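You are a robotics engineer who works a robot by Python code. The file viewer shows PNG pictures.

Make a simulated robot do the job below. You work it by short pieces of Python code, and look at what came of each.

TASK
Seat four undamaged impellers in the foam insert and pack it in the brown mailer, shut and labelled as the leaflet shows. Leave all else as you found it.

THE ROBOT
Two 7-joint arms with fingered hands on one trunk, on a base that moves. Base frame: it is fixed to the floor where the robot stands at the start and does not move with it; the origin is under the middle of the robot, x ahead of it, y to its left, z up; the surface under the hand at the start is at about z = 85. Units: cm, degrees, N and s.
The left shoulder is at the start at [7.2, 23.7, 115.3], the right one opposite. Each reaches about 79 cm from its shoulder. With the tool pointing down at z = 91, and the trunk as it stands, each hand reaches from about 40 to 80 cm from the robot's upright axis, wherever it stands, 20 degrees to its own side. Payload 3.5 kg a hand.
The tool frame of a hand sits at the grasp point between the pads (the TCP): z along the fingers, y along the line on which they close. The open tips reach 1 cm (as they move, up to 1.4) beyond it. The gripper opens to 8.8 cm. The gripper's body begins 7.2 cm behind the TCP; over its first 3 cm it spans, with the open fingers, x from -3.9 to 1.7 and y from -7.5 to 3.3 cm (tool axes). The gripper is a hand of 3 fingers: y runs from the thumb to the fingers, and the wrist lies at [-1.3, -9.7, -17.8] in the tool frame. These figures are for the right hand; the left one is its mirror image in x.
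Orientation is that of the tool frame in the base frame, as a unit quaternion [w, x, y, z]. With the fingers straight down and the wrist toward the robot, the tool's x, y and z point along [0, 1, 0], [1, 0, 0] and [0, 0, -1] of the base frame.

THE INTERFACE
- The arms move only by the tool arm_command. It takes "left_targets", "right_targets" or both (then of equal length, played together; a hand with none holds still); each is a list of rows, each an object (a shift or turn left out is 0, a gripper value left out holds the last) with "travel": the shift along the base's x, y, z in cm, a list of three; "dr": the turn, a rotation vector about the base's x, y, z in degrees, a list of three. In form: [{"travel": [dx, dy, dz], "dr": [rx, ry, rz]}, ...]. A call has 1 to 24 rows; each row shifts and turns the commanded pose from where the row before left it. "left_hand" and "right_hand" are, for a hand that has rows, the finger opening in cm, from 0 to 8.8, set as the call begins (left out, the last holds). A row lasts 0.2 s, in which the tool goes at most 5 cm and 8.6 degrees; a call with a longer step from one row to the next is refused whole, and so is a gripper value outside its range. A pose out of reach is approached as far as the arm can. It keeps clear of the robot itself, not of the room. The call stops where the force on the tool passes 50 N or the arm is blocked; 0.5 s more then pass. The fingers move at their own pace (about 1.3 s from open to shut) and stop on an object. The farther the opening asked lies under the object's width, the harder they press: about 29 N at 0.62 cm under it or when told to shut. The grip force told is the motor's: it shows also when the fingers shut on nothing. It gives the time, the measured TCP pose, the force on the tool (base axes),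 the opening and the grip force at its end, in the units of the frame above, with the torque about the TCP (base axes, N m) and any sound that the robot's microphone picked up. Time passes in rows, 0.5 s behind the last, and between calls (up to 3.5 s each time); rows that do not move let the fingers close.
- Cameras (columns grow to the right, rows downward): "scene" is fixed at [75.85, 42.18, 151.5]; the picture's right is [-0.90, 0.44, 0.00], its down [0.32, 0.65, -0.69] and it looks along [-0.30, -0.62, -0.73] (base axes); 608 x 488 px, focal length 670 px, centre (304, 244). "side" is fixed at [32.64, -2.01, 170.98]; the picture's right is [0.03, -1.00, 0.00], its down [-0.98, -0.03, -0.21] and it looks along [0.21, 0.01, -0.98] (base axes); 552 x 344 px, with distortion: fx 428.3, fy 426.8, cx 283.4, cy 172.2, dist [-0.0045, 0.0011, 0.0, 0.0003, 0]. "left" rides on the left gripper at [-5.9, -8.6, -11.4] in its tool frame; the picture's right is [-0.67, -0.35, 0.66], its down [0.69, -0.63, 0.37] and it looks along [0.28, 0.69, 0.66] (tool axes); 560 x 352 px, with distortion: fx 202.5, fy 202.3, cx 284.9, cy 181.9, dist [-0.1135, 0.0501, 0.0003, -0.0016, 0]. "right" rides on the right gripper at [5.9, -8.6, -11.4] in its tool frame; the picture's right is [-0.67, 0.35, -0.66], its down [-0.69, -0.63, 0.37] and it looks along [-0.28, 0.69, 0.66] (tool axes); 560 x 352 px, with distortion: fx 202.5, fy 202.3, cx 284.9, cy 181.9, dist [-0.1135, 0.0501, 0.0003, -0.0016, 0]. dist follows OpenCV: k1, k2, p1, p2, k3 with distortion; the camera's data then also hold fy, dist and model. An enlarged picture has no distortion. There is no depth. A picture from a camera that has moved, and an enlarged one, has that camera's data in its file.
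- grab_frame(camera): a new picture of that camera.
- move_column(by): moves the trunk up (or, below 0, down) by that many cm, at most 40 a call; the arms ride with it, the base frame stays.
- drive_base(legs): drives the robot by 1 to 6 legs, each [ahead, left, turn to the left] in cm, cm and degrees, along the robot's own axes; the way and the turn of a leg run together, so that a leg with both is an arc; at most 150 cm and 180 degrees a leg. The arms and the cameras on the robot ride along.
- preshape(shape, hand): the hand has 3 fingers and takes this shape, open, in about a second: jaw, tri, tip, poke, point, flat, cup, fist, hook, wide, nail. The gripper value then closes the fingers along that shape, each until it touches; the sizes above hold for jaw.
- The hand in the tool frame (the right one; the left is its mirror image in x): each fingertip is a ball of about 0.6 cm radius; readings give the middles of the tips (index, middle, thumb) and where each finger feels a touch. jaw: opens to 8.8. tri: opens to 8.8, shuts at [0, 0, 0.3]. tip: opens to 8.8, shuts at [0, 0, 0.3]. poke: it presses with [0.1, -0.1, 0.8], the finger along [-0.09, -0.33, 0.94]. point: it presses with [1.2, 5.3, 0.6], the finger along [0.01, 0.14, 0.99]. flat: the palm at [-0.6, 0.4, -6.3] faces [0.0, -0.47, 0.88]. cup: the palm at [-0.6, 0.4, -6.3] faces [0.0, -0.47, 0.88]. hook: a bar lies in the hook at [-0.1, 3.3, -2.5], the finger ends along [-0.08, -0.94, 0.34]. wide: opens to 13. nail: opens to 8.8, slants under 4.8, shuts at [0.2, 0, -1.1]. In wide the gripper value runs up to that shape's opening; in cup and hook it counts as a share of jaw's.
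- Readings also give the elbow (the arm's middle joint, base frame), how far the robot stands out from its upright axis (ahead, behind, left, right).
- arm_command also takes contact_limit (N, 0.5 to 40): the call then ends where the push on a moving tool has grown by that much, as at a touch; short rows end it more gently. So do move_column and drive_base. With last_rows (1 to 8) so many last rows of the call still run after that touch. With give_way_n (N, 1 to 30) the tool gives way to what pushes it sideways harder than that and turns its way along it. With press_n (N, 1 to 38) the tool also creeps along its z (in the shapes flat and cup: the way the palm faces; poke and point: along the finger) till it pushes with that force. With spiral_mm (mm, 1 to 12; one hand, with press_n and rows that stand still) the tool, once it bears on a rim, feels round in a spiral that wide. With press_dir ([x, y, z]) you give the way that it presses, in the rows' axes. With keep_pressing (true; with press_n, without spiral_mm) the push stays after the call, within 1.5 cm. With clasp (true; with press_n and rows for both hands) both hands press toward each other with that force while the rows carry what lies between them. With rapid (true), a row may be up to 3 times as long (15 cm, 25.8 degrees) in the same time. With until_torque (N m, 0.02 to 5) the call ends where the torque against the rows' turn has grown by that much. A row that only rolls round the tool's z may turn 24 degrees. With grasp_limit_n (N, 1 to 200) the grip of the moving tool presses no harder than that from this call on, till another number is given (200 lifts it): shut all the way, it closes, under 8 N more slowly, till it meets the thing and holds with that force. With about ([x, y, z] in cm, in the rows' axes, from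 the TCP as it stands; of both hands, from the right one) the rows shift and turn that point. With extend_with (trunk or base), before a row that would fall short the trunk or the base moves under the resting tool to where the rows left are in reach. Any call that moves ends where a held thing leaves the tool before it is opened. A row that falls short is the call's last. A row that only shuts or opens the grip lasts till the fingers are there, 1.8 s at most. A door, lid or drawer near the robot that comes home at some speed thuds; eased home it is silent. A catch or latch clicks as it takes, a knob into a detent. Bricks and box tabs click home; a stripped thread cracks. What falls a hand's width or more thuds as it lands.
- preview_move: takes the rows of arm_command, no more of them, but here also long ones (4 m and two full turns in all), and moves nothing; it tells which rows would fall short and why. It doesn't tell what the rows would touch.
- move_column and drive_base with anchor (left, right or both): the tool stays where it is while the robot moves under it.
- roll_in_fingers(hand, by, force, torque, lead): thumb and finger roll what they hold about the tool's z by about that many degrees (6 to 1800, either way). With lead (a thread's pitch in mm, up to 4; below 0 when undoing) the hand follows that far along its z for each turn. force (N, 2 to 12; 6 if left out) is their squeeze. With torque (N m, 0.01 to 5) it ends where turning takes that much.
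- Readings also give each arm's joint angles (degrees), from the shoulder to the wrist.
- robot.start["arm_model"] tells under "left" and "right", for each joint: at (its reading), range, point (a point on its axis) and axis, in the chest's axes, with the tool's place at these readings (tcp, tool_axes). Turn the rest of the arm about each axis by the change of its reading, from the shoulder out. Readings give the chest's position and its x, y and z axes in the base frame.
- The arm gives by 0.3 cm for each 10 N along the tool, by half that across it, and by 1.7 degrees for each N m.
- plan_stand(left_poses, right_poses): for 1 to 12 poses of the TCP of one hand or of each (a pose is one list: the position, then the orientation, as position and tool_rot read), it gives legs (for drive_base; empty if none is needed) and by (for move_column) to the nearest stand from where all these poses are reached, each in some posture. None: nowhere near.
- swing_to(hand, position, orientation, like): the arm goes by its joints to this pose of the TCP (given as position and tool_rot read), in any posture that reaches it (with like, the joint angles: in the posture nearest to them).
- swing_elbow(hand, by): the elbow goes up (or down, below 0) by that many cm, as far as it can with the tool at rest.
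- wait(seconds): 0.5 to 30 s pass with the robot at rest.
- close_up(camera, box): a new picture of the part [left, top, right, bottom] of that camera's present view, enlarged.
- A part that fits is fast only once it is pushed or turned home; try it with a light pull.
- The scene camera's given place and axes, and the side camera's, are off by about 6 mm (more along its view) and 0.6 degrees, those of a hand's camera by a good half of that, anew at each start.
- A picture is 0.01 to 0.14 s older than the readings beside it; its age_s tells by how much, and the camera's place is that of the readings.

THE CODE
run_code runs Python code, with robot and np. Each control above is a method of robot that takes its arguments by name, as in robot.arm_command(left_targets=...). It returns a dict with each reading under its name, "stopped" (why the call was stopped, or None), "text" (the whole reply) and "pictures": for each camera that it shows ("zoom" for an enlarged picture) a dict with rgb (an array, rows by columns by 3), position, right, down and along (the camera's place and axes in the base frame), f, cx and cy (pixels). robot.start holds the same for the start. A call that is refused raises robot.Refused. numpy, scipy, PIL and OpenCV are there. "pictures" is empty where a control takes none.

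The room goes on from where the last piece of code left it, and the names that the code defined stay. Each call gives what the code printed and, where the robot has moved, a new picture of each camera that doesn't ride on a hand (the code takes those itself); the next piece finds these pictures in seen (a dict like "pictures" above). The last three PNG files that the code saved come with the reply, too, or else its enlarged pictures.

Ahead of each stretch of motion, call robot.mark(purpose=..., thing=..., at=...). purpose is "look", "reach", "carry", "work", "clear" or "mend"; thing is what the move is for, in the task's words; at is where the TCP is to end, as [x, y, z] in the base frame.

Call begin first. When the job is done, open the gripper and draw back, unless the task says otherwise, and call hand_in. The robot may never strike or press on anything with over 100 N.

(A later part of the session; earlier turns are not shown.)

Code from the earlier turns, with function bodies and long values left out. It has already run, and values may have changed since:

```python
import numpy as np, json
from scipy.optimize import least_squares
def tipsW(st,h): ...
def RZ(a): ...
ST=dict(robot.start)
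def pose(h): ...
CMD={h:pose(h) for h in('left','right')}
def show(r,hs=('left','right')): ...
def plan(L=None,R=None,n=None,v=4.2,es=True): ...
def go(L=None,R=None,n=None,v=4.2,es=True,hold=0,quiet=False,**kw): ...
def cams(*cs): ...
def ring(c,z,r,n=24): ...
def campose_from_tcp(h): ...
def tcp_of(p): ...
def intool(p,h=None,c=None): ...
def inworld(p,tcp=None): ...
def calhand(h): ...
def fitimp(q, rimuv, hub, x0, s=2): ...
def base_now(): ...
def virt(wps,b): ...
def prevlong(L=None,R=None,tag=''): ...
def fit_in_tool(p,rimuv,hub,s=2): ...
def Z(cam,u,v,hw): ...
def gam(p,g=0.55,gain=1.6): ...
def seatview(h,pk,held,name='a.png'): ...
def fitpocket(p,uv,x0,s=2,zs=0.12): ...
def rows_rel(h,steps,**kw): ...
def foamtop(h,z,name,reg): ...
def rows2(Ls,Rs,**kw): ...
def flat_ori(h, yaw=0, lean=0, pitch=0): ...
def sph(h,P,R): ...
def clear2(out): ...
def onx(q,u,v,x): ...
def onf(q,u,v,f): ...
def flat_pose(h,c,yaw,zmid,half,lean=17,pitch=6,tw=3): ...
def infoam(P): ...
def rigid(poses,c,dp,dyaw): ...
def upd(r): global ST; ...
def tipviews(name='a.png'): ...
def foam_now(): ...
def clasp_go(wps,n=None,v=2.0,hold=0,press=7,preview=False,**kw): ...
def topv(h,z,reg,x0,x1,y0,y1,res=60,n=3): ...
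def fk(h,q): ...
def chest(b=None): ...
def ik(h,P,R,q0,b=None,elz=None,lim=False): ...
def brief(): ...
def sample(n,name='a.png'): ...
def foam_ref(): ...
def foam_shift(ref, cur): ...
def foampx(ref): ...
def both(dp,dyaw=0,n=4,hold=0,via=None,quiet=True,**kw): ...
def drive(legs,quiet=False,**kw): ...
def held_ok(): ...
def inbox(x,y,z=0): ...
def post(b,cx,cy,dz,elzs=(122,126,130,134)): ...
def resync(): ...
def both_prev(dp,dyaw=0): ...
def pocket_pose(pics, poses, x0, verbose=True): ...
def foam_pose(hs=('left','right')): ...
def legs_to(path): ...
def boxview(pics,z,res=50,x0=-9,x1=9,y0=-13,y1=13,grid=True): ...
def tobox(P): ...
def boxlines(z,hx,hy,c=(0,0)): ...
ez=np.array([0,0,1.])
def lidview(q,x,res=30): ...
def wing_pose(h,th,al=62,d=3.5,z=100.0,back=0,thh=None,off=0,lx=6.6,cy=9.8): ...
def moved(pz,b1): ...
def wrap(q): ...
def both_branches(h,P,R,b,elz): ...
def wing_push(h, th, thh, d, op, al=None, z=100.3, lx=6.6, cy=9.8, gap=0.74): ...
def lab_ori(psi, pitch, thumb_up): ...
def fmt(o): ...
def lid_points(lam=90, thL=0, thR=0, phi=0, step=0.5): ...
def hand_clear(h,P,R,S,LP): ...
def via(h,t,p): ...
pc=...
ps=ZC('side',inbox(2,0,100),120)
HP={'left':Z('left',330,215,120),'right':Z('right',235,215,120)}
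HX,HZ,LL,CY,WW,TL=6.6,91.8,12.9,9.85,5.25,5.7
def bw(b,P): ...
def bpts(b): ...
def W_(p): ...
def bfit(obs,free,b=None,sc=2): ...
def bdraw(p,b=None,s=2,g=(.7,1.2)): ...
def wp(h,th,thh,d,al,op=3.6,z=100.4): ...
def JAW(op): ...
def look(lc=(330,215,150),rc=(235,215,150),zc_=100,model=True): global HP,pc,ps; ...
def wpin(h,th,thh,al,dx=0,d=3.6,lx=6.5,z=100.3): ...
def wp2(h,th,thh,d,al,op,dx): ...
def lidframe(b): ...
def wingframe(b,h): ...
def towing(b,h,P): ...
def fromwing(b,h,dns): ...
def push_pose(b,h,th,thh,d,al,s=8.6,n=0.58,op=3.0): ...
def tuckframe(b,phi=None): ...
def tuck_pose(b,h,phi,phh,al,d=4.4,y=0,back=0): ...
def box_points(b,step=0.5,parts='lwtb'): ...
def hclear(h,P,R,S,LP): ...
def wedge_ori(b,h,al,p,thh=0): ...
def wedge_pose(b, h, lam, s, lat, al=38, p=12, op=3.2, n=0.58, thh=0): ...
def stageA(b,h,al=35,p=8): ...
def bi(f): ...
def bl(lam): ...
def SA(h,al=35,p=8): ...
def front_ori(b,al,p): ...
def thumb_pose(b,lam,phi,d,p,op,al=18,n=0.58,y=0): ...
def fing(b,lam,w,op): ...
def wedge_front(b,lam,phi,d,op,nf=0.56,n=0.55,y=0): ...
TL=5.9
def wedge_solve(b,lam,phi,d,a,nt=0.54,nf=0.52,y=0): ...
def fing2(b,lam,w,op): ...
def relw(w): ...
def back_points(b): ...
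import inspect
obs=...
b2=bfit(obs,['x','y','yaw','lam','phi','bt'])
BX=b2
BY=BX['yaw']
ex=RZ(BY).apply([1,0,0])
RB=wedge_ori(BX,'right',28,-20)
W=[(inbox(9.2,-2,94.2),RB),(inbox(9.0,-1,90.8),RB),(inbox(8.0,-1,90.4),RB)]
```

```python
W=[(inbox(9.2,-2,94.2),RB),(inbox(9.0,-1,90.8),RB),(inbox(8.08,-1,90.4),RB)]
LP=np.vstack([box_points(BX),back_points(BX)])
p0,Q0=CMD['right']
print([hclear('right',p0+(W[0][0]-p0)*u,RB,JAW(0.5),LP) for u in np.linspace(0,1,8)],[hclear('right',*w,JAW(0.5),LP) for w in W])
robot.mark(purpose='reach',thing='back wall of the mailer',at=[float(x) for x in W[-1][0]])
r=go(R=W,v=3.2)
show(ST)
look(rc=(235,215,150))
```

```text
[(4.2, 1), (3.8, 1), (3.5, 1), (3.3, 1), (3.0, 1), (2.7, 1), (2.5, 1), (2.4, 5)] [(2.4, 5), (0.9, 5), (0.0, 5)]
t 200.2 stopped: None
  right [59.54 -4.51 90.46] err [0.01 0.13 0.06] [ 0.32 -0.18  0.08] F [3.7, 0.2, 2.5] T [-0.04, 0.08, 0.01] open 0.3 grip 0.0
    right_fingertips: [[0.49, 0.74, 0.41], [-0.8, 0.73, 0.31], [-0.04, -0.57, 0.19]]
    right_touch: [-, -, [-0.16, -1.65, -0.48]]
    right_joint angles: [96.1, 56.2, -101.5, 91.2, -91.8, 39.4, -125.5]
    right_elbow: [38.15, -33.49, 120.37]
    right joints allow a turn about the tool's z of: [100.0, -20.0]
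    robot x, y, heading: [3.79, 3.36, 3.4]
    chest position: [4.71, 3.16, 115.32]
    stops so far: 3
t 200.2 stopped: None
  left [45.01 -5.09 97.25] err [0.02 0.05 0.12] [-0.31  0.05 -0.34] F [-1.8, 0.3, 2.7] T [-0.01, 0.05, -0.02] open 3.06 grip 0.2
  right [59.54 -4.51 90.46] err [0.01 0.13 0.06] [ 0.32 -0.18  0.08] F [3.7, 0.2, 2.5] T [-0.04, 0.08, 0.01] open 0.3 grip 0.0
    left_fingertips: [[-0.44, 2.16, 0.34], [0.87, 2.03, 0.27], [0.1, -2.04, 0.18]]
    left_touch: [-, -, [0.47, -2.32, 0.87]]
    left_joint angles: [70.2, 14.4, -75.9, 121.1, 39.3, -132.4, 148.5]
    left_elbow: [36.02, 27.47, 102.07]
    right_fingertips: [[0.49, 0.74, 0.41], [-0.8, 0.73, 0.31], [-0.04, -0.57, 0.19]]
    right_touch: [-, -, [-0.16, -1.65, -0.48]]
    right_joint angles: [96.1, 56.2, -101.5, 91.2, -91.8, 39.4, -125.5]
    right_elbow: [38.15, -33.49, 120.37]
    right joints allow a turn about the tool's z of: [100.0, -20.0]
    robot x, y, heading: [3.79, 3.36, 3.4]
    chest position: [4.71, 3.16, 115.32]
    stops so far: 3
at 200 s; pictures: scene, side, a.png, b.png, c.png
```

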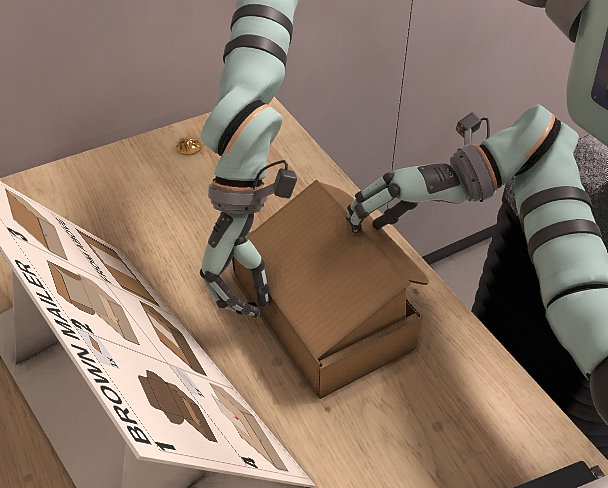

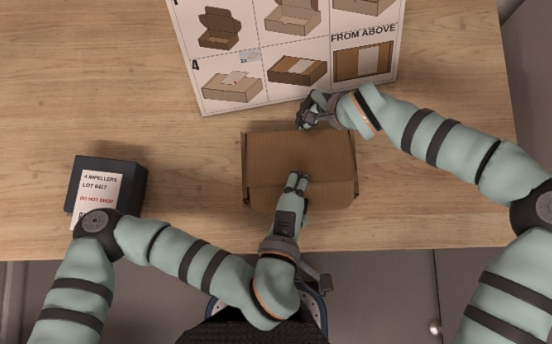

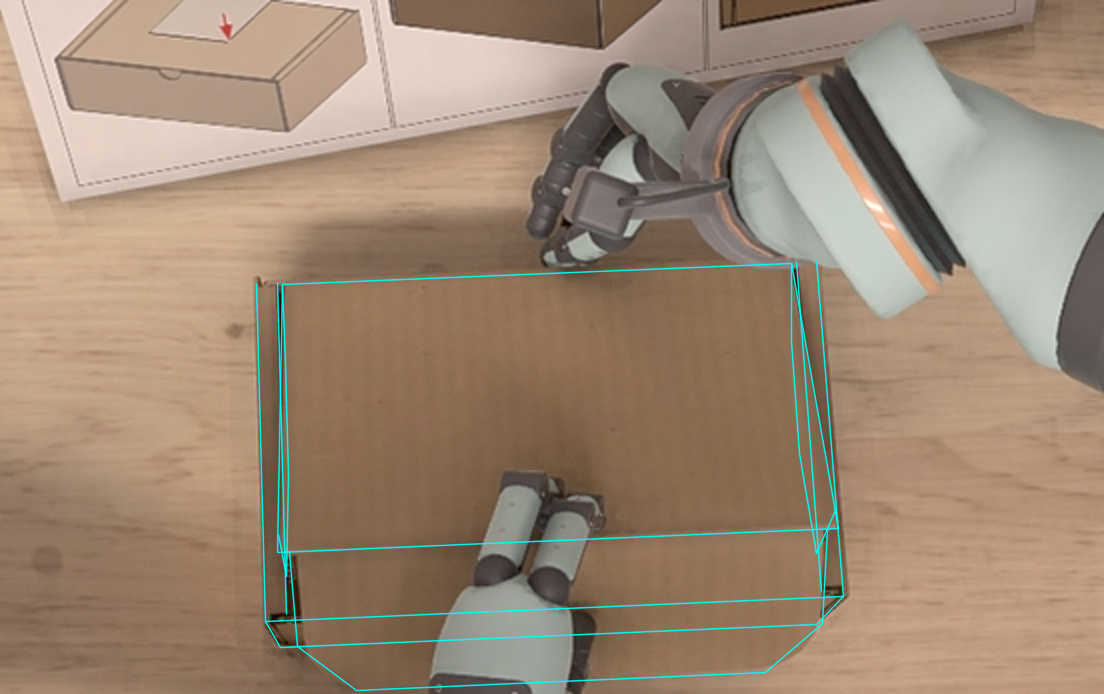

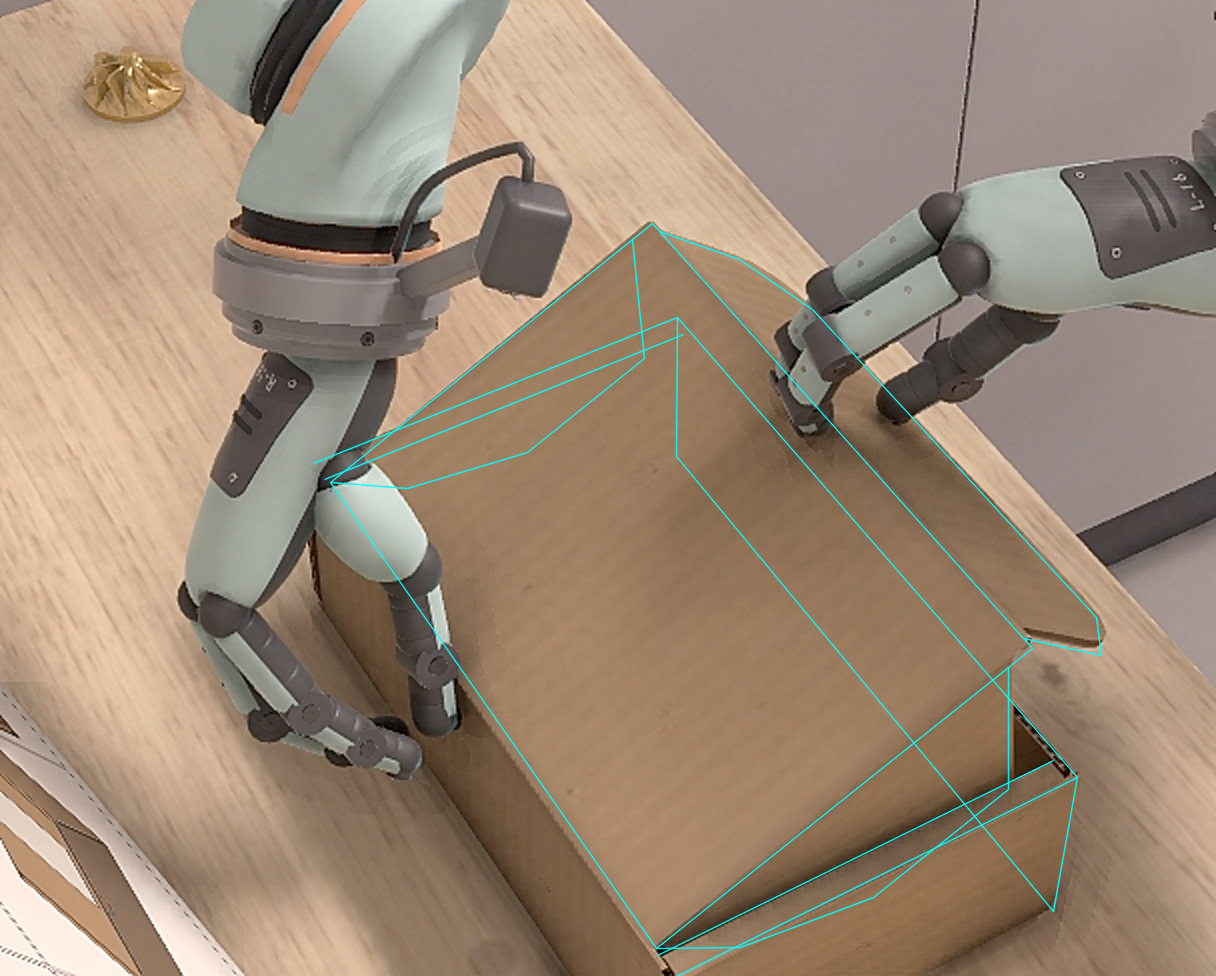

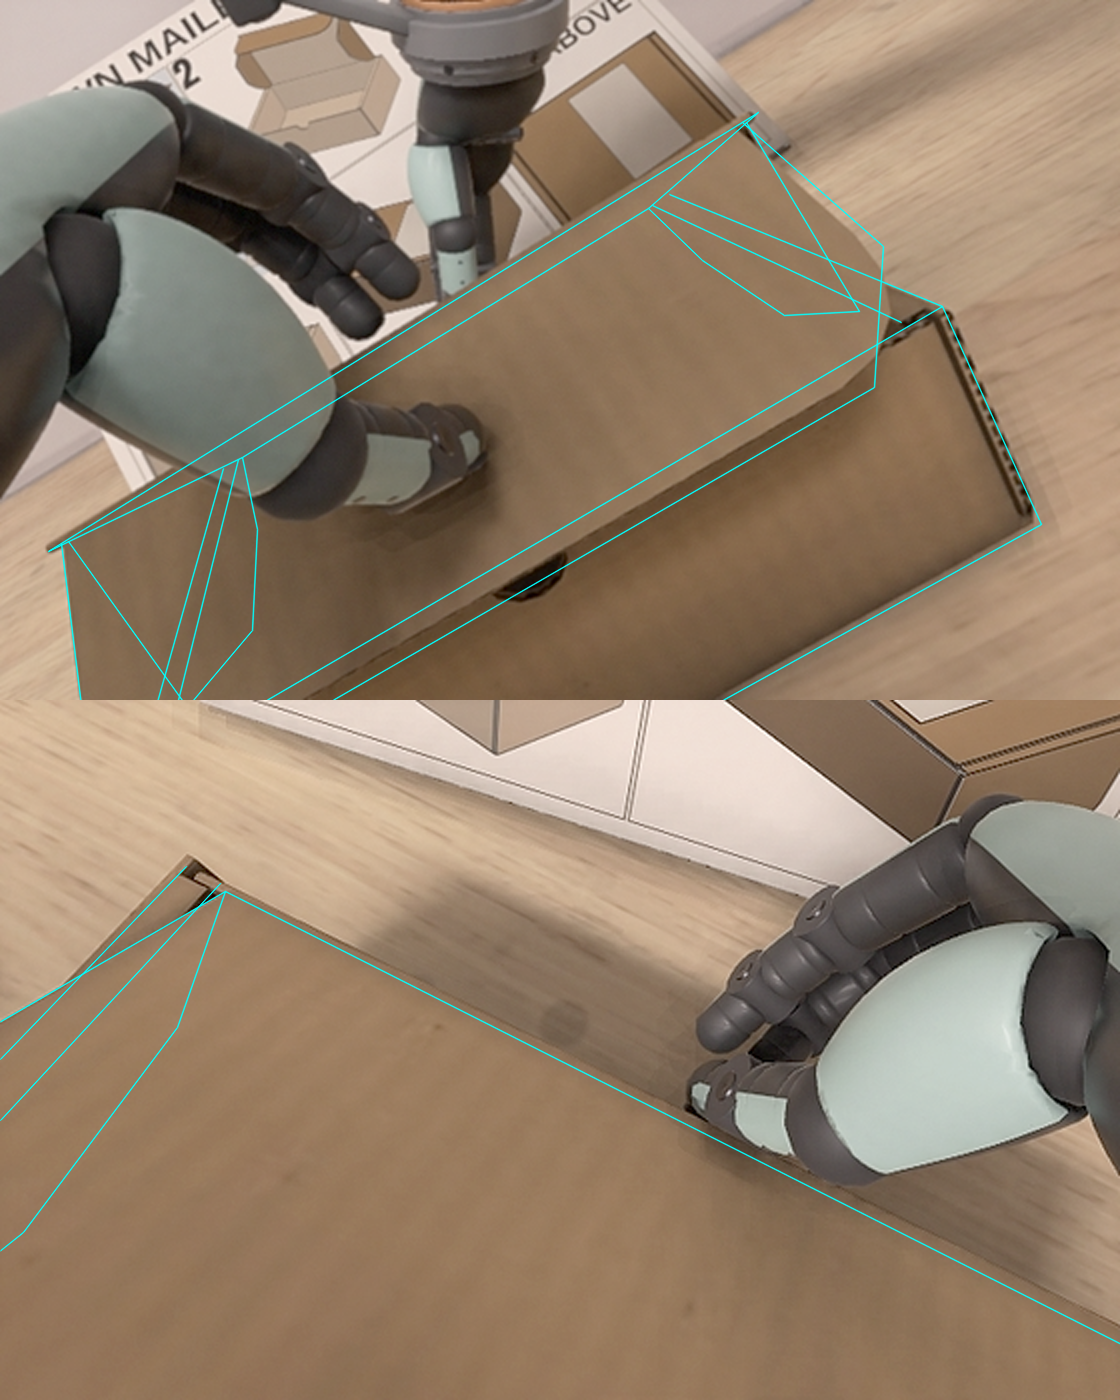

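```python
RL=CMD['left'][1]
TI=np.array([[-0.44,2.16,0.34],[0.87,2.03,0.27],[0.05,-2.08,0.28]])
def state_of(P,R=None,b=None,nf=0.56,nt=0.56,TI=TI):
    R=R or RL;b=b or BX
    T=np.array([tobox(P+R.apply(t)) for t in TI]);H=lidframe(b)[0]
    ls=[]
    for t in T[:2]:
        v=t-H;rr=np.hypot(v[0],v[2]);ls.append((np.degrees(np.arctan2(v[2],-v[0])-np.arcsin(nf/rr)),rr))
    lam,rr=min(ls);l=np.radians(lam);C=H+LL*np.array([-np.cos(l),0,np.sin(l)])
    v=T[2]-C;d=np.hypot(v[0],v[2]);ang=np.degrees(np.arctan2(-v[2],-v[0])+np.arcsin(nt/d))
    tip=C+TL*np.array([-np.cos(np.radians(ang)),0,-np.sin(np.radians(ang))])
    return dict(lam=round(lam,1),phi=round(ang+lam,1),a=round(LL-rr,2),d=round(d,2),tip=np.round(tip[[0,2]],2),thumb=np.round(T[2],2))
def solveP(lam,phi,y=-0.2,R=None):
    R=R or RL
    def f(x):
        T=np.array([tobox(inbox(x[0],0,x[1])+R.apply(t)) for t in TI]);bb={**BX,'lam':lam,'phi':phi};H,a,nin=lidframe(bb)
        p=np.radians(phi);m=-nin*np.cos(p)+a*np.sin(p)
        return [min((T[0]-H)@-nin,(T[1]-H)@-nin)-0.56,(T[2]-H-LL*a)@m-0.56]
    x=least_squares(f,[-4,96]).x;return inbox(x[0],y-(RZ(-BY).apply(R.apply(TI[2])))[1],x[1])
print(tobox(CMD['left'][0]),state_of(CMD['left'][0]))
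for lam,phi in((29,80),(30,95),(30,108),(26,108),(22,106),(18,104)):
    P=solveP(lam,phi);print(lam,phi,np.round(tobox(P),2),state_of(P))
prevlong(L=[(solveP(30,108),RL),(solveP(22,106),RL)])
```

```text
[-6.46 -0.48 97.13] {'lam': np.float64(26.6), 'phi': np.float64(64.5), 'a': np.float64(0.34), 'd': np.float64(3.44), 'tip': array([-9.7, 93.8]), 'thumb': array([-8.06, -0.55, 95.78])}
29 80 [-5.54 -0.13 97.23] {'lam': np.float64(29.0), 'phi': np.float64(80.0), 'a': np.float64(1.09), 'd': np.float64(3.11), 'tip': array([-8.5 , 93.32]), 'thumb': array([-7.15, -0.2 , 95.88])}
30 95 [-4.81 -0.13 97.04] {'lam': np.float64(30.0), 'phi': np.float64(95.0), 'a': np.float64(1.8), 'd': np.float64(2.97), 'tip': array([-7.17, 92.75]), 'thumb': array([-6.42, -0.2 , 95.69])}
30 108 [-4.22 -0.13 96.7 ] {'lam': np.float64(30.0), 'phi': np.float64(108.0), 'a': np.float64(2.48), 'd': np.float64(2.98), 'tip': array([-5.9 , 92.33]), 'thumb': array([-5.83, -0.2 , 95.35])}
26 108 [-4.43 -0.13 96.  ] {'lam': np.float64(26.0), 'phi': np.float64(108.0), 'a': np.float64(2.67), 'd': np.float64(2.82), 'tip': array([-5.92, 91.46]), 'thumb': array([-6.04, -0.2 , 94.65])}
22 106 [-4.68 -0.13 95.33] {'lam': np.float64(22.0), 'phi': np.float64(106.0), 'a': np.float64(2.74), 'd': np.float64(2.63), 'tip': array([-6.08, 90.61]), 'thumb': array([-6.29, -0.2 , 93.98])}
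18 104 [-4.89 -0.13 94.66] {'lam': np.float64(18.0), 'phi': np.float64(104.0), 'a': np.float64(2.82), 'd': np.float64(2.44), 'tip': array([-6.18, 89.75]), 'thumb': array([-6.5 , -0.2 , 93.31])}
 every row is in reach
at 200 s; pictures: scene, side
```

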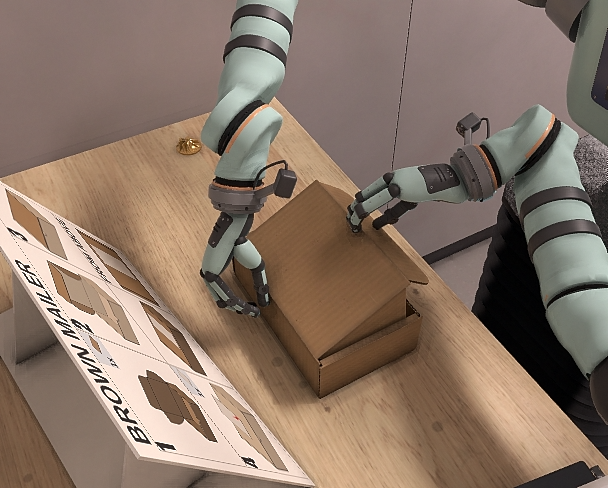

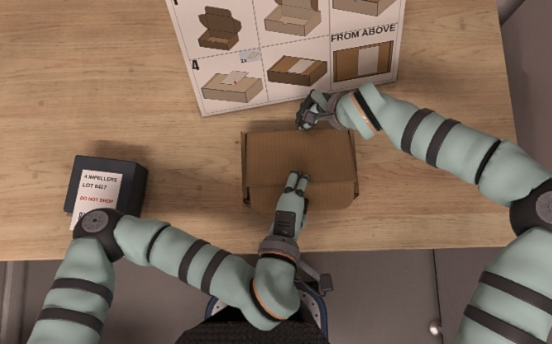

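```python
W=[(solveP(29,80),RL),(solveP(30,95),RL),(solveP(30,108)+0.2*ex,RL)]
robot.mark(purpose='work',thing='tuck flap of the mailer lid',at=[float(x) for x in W[-1][0]])
r=go(L=W,n=6)
show(ST)
print(state_of(pose('left')[0],pose('left')[1],TI=np.array(ST['left_fingertips'])))
s=state_of(pose('left')[0],pose('left')[1],TI=np.array(ST['left_fingertips']));BX['lam']=float(s['lam']);BX['phi']=float(s['phi'])
look()
```

```text
t 201.8 stopped: None
  left [47.22 -4.68 96.77] err [-0.17 -0.06  0.07] [-0.35  0.14 -0.46] F [-5.9, -0.6, 2.6] T [-0.02, 0.1, 0.01] open 3.08 grip 0.0
    left_fingertips: [[-0.44, 2.16, 0.34], [0.87, 2.03, 0.27], [-0.04, -2.13, 0.34]]
    left_touch: [-, -, [0.12, -1.99, 0.66]]
    left_joint angles: [72.6, 17.4, -76.6, 118.8, 37.6, -124.9, 146.6]
    left_elbow: [36.65, 28.65, 103.38]
    left joints allow a turn about the tool's z of: [210.0, -50.0]
    robot x, y, heading: [3.79, 3.36, 3.4]
    chest position: [4.72, 3.18, 115.32]
    stops so far: 3
t 201.8 stopped: None
  left [47.22 -4.68 96.77] err [-0.17 -0.06  0.07] [-0.35  0.14 -0.46] F [-5.9, -0.6, 2.6] T [-0.02, 0.1, 0.01] open 3.08 grip 0.0
  right [59.61 -4.52 90.39] err [ 0.08  0.12 -0.01] [ 0.24 -0.26  0.08] F [8.0, 0.5, 0.2] T [0.0, 0.07, 0.04] open 0.44 grip 0.0
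    left_fingertips: [[-0.44, 2.16, 0.34], [0.87, 2.03, 0.27], [-0.04, -2.13, 0.34]]
    left_touch: [-, -, [0.12, -1.99, 0.66]]
    left_joint angles: [72.6, 17.4, -76.6, 118.8, 37.6, -124.9, 146.6]
    left_elbow: [36.65, 28.65, 103.38]
    right_fingertips: [[0.49, 0.74, 0.41], [-0.8, 0.73, 0.31], [-0.02, -0.72, 0.15]]
    right_touch: [-, -, [-0.07, -1.69, -0.52]]
    right_joint angles: [96.1, 56.1, -101.5, 91.0, -91.7, 39.5, -125.7]
    right_elbow: [38.52, -33.5, 120.16]
    left joints allow a turn about the tool's z of: [210.0, -50.0]
    robot x, y, heading: [3.79, 3.36, 3.4]
    chest position: [4.72, 3.18, 115.32]
    stops so far: 3
{'lam': np.float64(30.3), 'phi': np.float64(107.6), 'a': np.float64(2.47), 'd': np.float64(3.04), 'tip': array([-5.94, 92.41]), 'thumb': array([-5.84, -0.35, 95.38])}
at 202 s; pictures: scene, side, a.png, b.png, c.png
```

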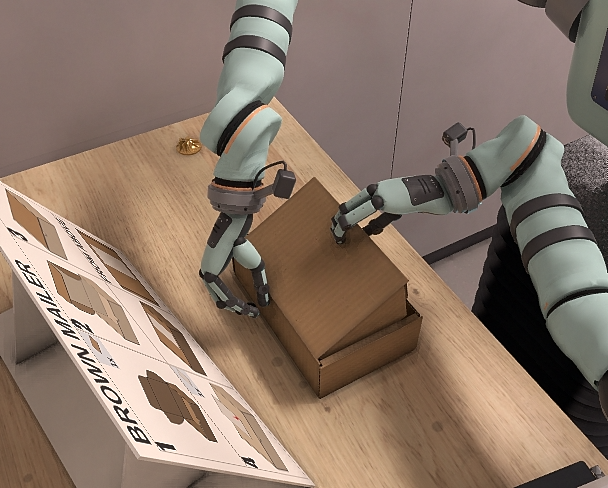

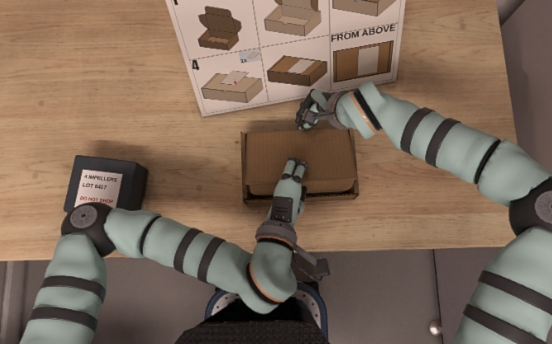

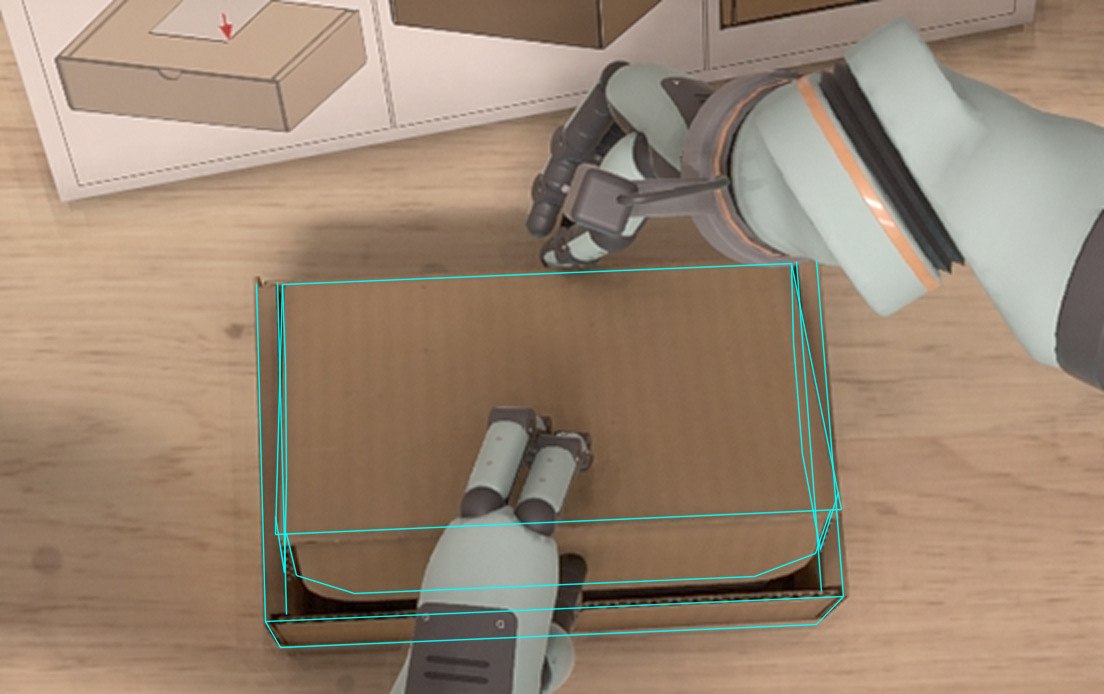

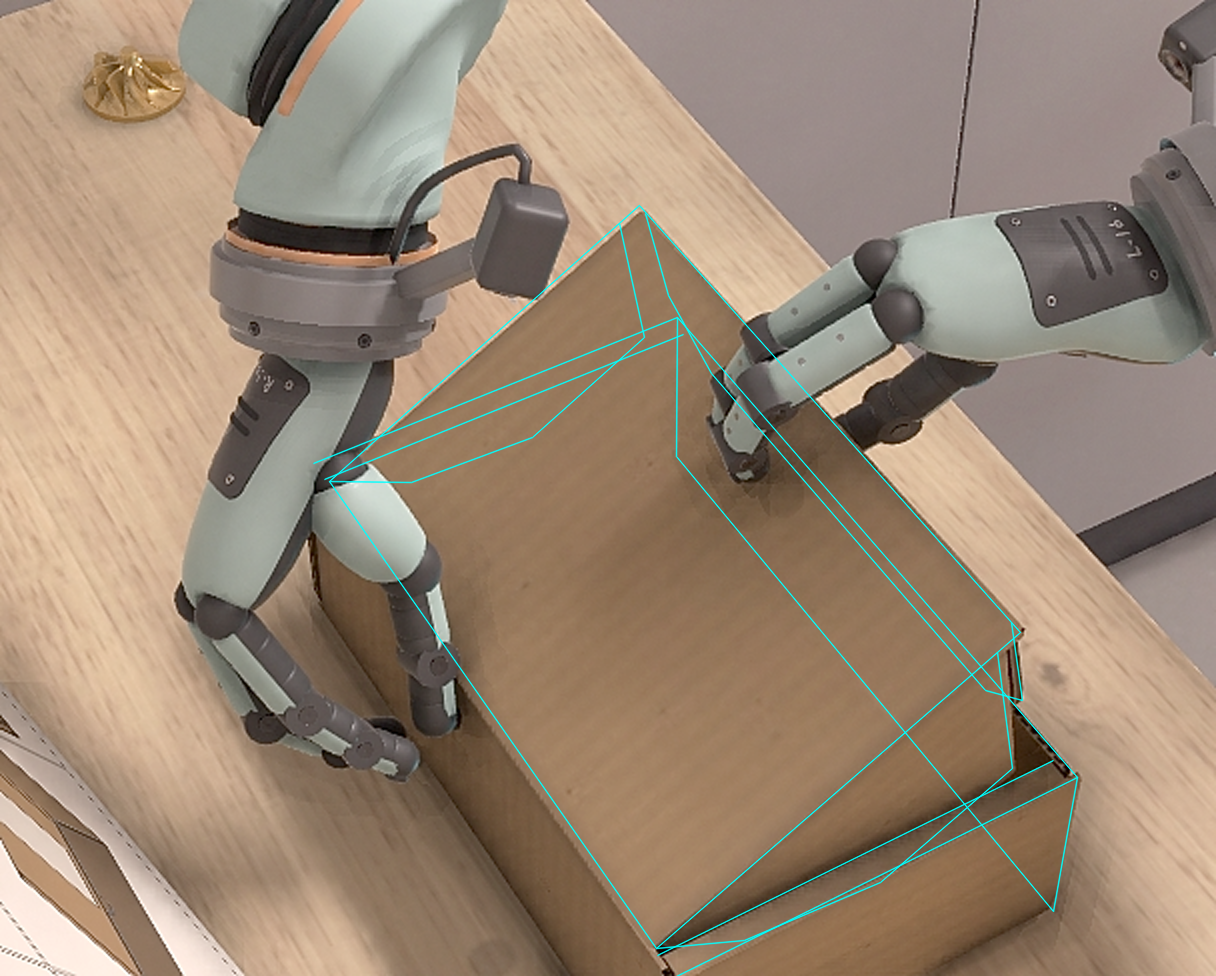

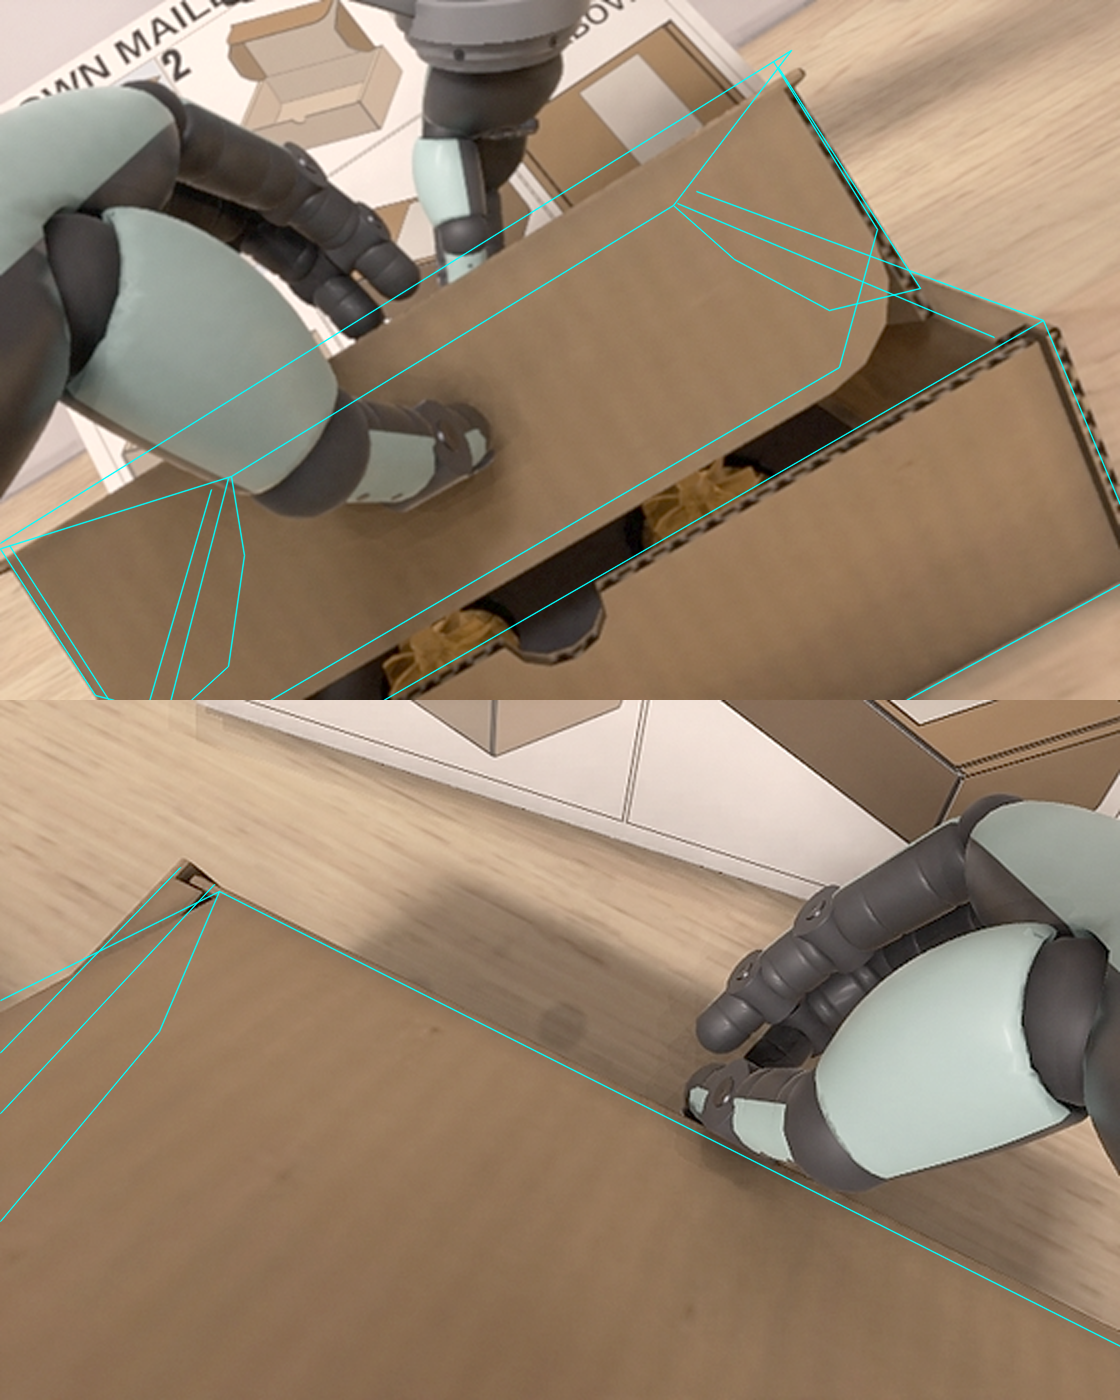

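```python
W=[(solveP(26,109.5)+0.2*ex,RL),(solveP(22,107)+0.2*ex,RL),(solveP(18,104)+0.15*ex,RL)]
robot.mark(purpose='work',thing='mailer lid with tuck flap',at=[float(x) for x in W[-1][0]])
r=go(L=W,n=6,contact_limit=9)
show(ST,['right'])
s=state_of(pose('left')[0],pose('left')[1],TI=np.array(ST['left_fingertips']));print(s);BX['lam']=float(s['lam']);BX['phi']=float(s['phi'])
look()
```

```text
t 203.7 stopped: None
  left [46.62 -4.9  94.63] err [-0.06 -0.23 -0.03] [-0.31 -0.1  -0.32] F [-5.4, -0.7, 4.2] T [0.02, 0.07, 0.04] open 2.95 grip 0.1
    left_fingertips: [[-0.44, 2.16, 0.34], [0.97, 2.1, 0.4], [0.03, -2.3, 0.31]]
    left_touch: [-, [1.27, 1.92, 1.06], [0.18, -1.91, 0.5]]
    left_joint angles: [71.3, 16.9, -80.0, 117.8, 34.8, -124.5, 148.6]
    left_elbow: [36.08, 28.52, 102.5]
    left joints allow a turn about the tool's z of: [210.0, -50.0]
    robot x, y, heading: [3.79, 3.36, 3.4]
    chest position: [4.73, 3.18, 115.33]
    stops so far: 3
t 203.7 stopped: None
  right [59.61 -4.52 90.38] err [ 0.08  0.12 -0.02] [ 0.24 -0.26  0.08] F [7.7, -0.5, -0.4] T [0.0, 0.06, 0.03] open 0.52 grip 0.1
    right_fingertips: [[0.49, 0.74, 0.41], [-0.8, 0.73, 0.31], [-0.04, -0.98, 0.18]]
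    right_touch: [-, -, [-0.15, -1.98, -0.39]]
    right_joint angles: [96.0, 56.1, -101.5, 91.0, -91.7, 39.5, -125.7]
    right_elbow: [38.52, -33.5, 120.16]
    left joints allow a turn about the tool's z of: [210.0, -50.0]
    robot x, y, heading: [3.79, 3.36, 3.4]
    chest position: [4.73, 3.18, 115.33]
    stops so far: 3
{'lam': np.float64(17.7), 'phi': np.float64(102.1), 'a': np.float64(3.07), 'd': np.float64(2.56), 'tip': array([-6.37, 89.7 ]), 'thumb': array([-6.6 , -0.46, 93.14])}
at 204 s; pictures: scene, side, a.png, b.png, c.png
```

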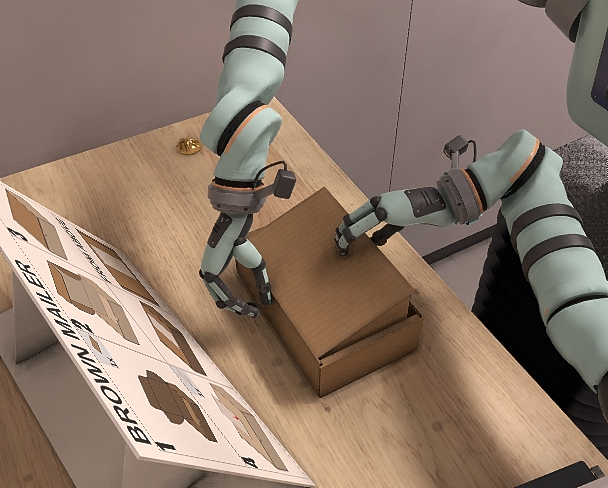

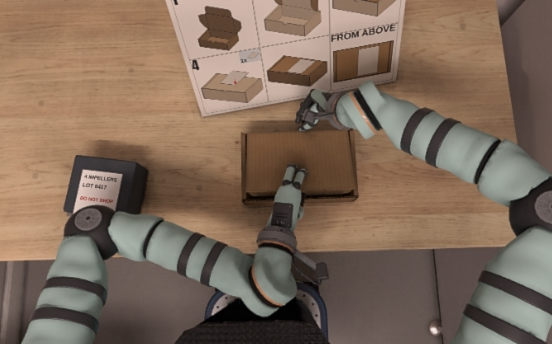

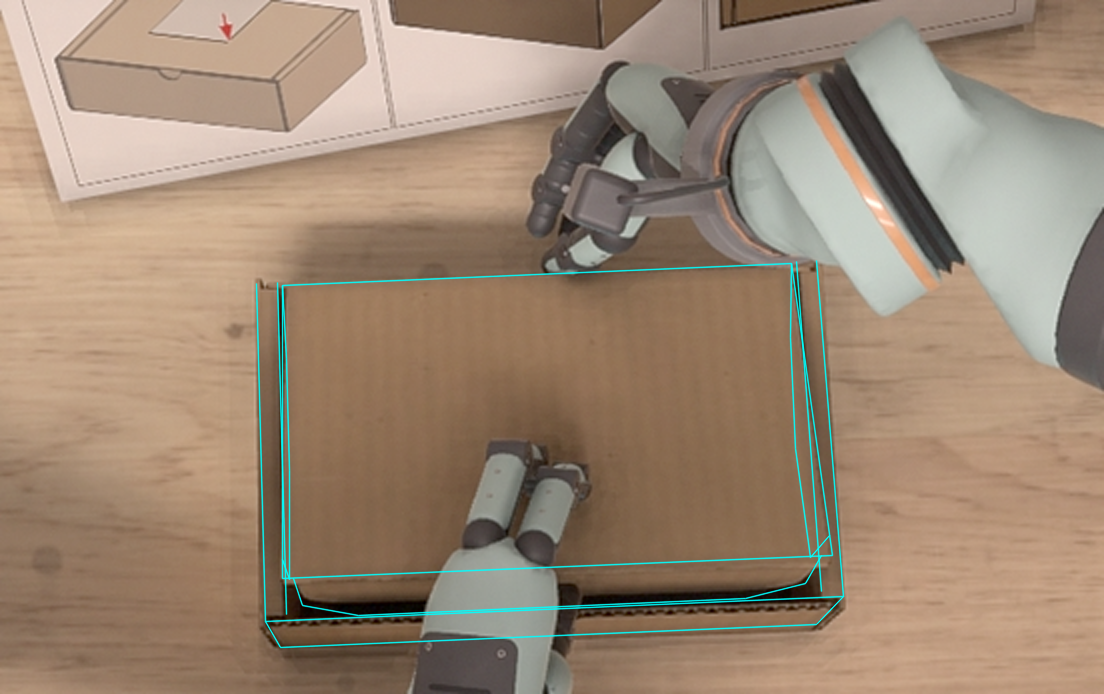

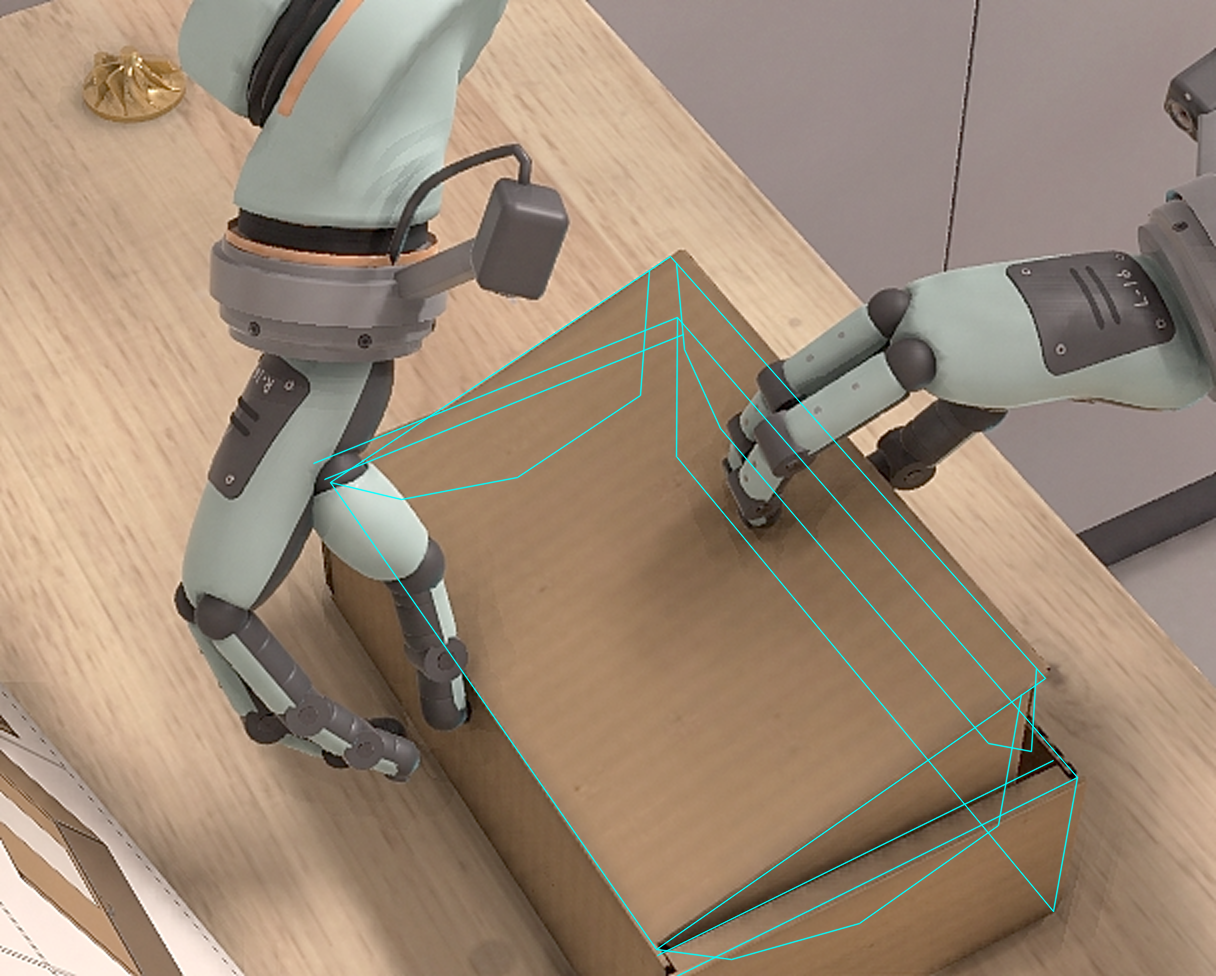

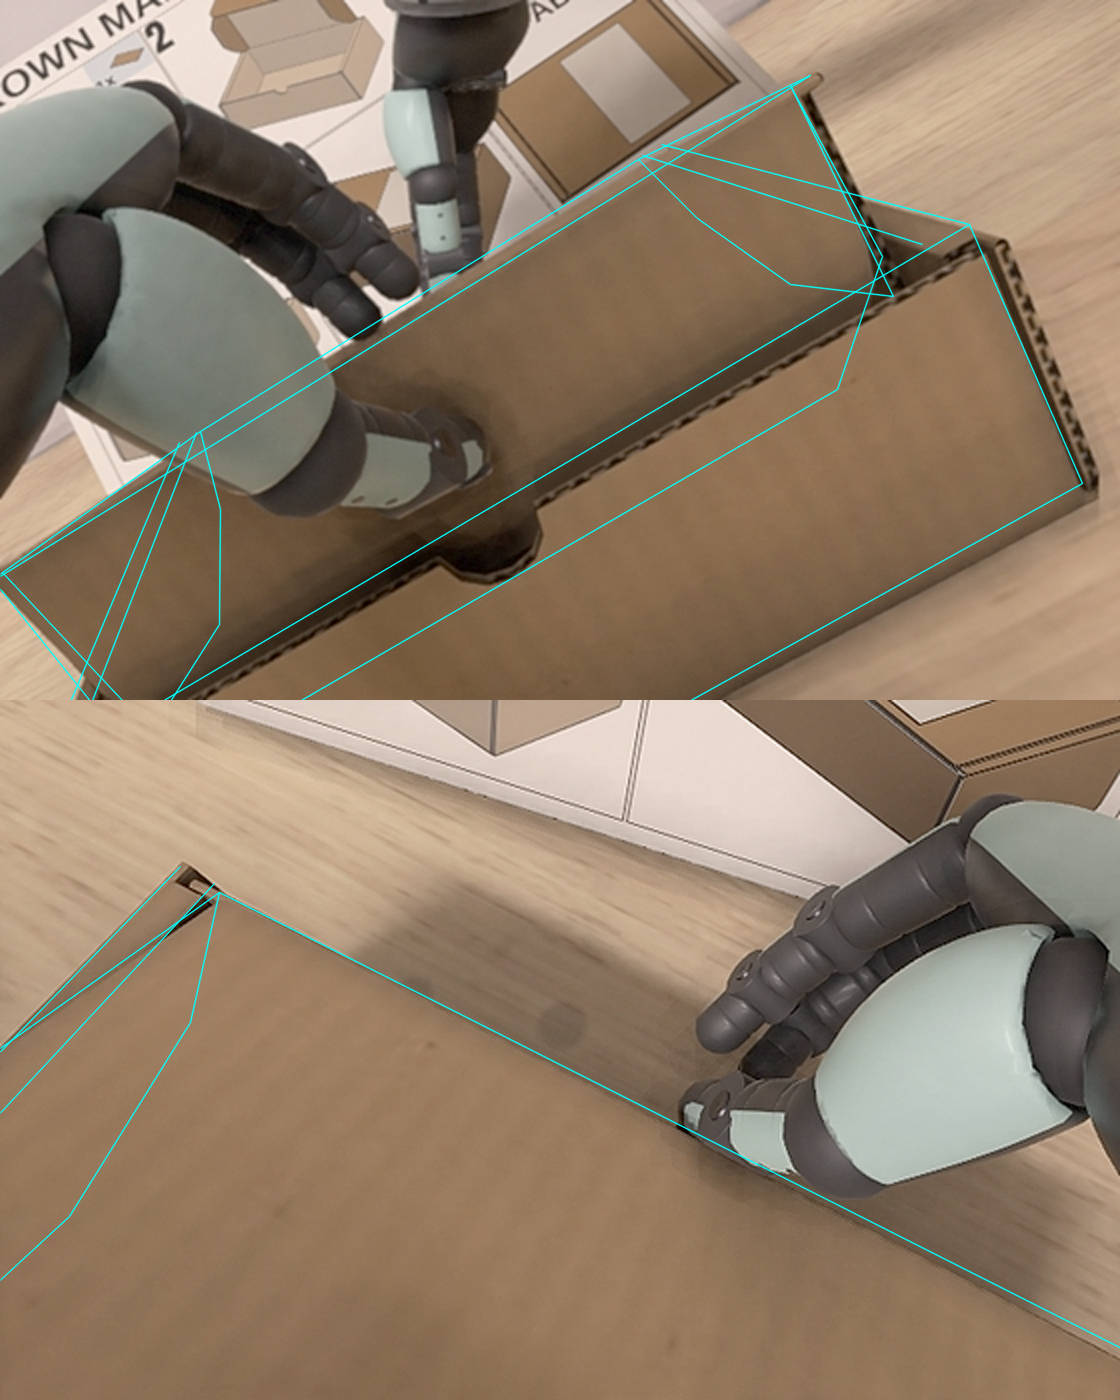

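```python
p=tobox(CMD['left'][0]);print(p)
WL=[(inbox(p[0]-1.4,p[1],94.15),RL),(inbox(-6.5,p[1],93.0),RL),(inbox(-6.6,p[1],91.45),RL)]
pr=CMD['right'][0]
WR=[(pr+0.5*ex,RB),(pr+0.9*ex+0.2*ez,RB),(pr+1.1*ex+0.5*ez,RB)]
robot.mark(purpose='work',thing='mailer lid',at=[float(x) for x in WL[-1][0]])
r=go(L=WL,R=WR,n=9,contact_limit=11)
s=state_of(pose('left')[0],pose('left')[1],TI=np.array(ST['left_fingertips']));print(s);BX['lam']=float(s['lam']);BX['phi']=90+BX['lam']
look()
```

```text
[-4.74 -0.13 94.66]
t 206.2 stopped: None
  left [44.81 -4.79 91.46] err [-0.02  0.01  0.01] [-0.23 -0.34 -0.26] F [-0.4, 1.0, 2.1] T [0.01, -0.09, 0.02] open 2.83 grip 0.0
  right [60.53 -4.45 90.81] err [-0.1   0.12 -0.09] [ 0.17 -0.18  0.11] F [-0.1, 0.8, -0.2] T [0.03, 0.0, -0.01] open 0.5 grip 0.0
    left_fingertips: [[-0.44, 2.16, 0.34], [0.87, 1.86, 0.31], [-0.01, -2.15, 0.27]]
    left_touch: [-, [1.32, 1.73, 0.98], -]
    left_joint angles: [65.2, 15.0, -82.5, 116.9, 27.6, -124.3, 147.7]
    left_elbow: [34.21, 28.58, 99.3]
    right_fingertips: [[0.49, 0.74, 0.41], [-0.8, 0.73, 0.31], [0.03, -0.9, 0.21]]
    right_joint angles: [95.8, 55.1, -100.5, 88.1, -89.7, 40.8, -129.0]
    right_elbow: [38.63, -33.16, 120.08]
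    left joints allow a turn about the tool's z of: [210.0, -50.0]
    right joints allow a turn about the tool's z of: [100.0, -20.0]
    robot x, y, heading: [3.79, 3.36, 3.4]
    chest position: [4.66, 3.2, 115.3]
    stops so far: 3
{'lam': np.float64(-1.2), 'phi': np.float64(47.5), 'a': np.float64(1.65), 'd': np.float64(2.29), 'tip': array([-10.3 ,  86.96]), 'thumb': array([-8.29, -0.24, 90.09])}
at 206 s; pictures: scene, side, a.png, b.png, c.png
```

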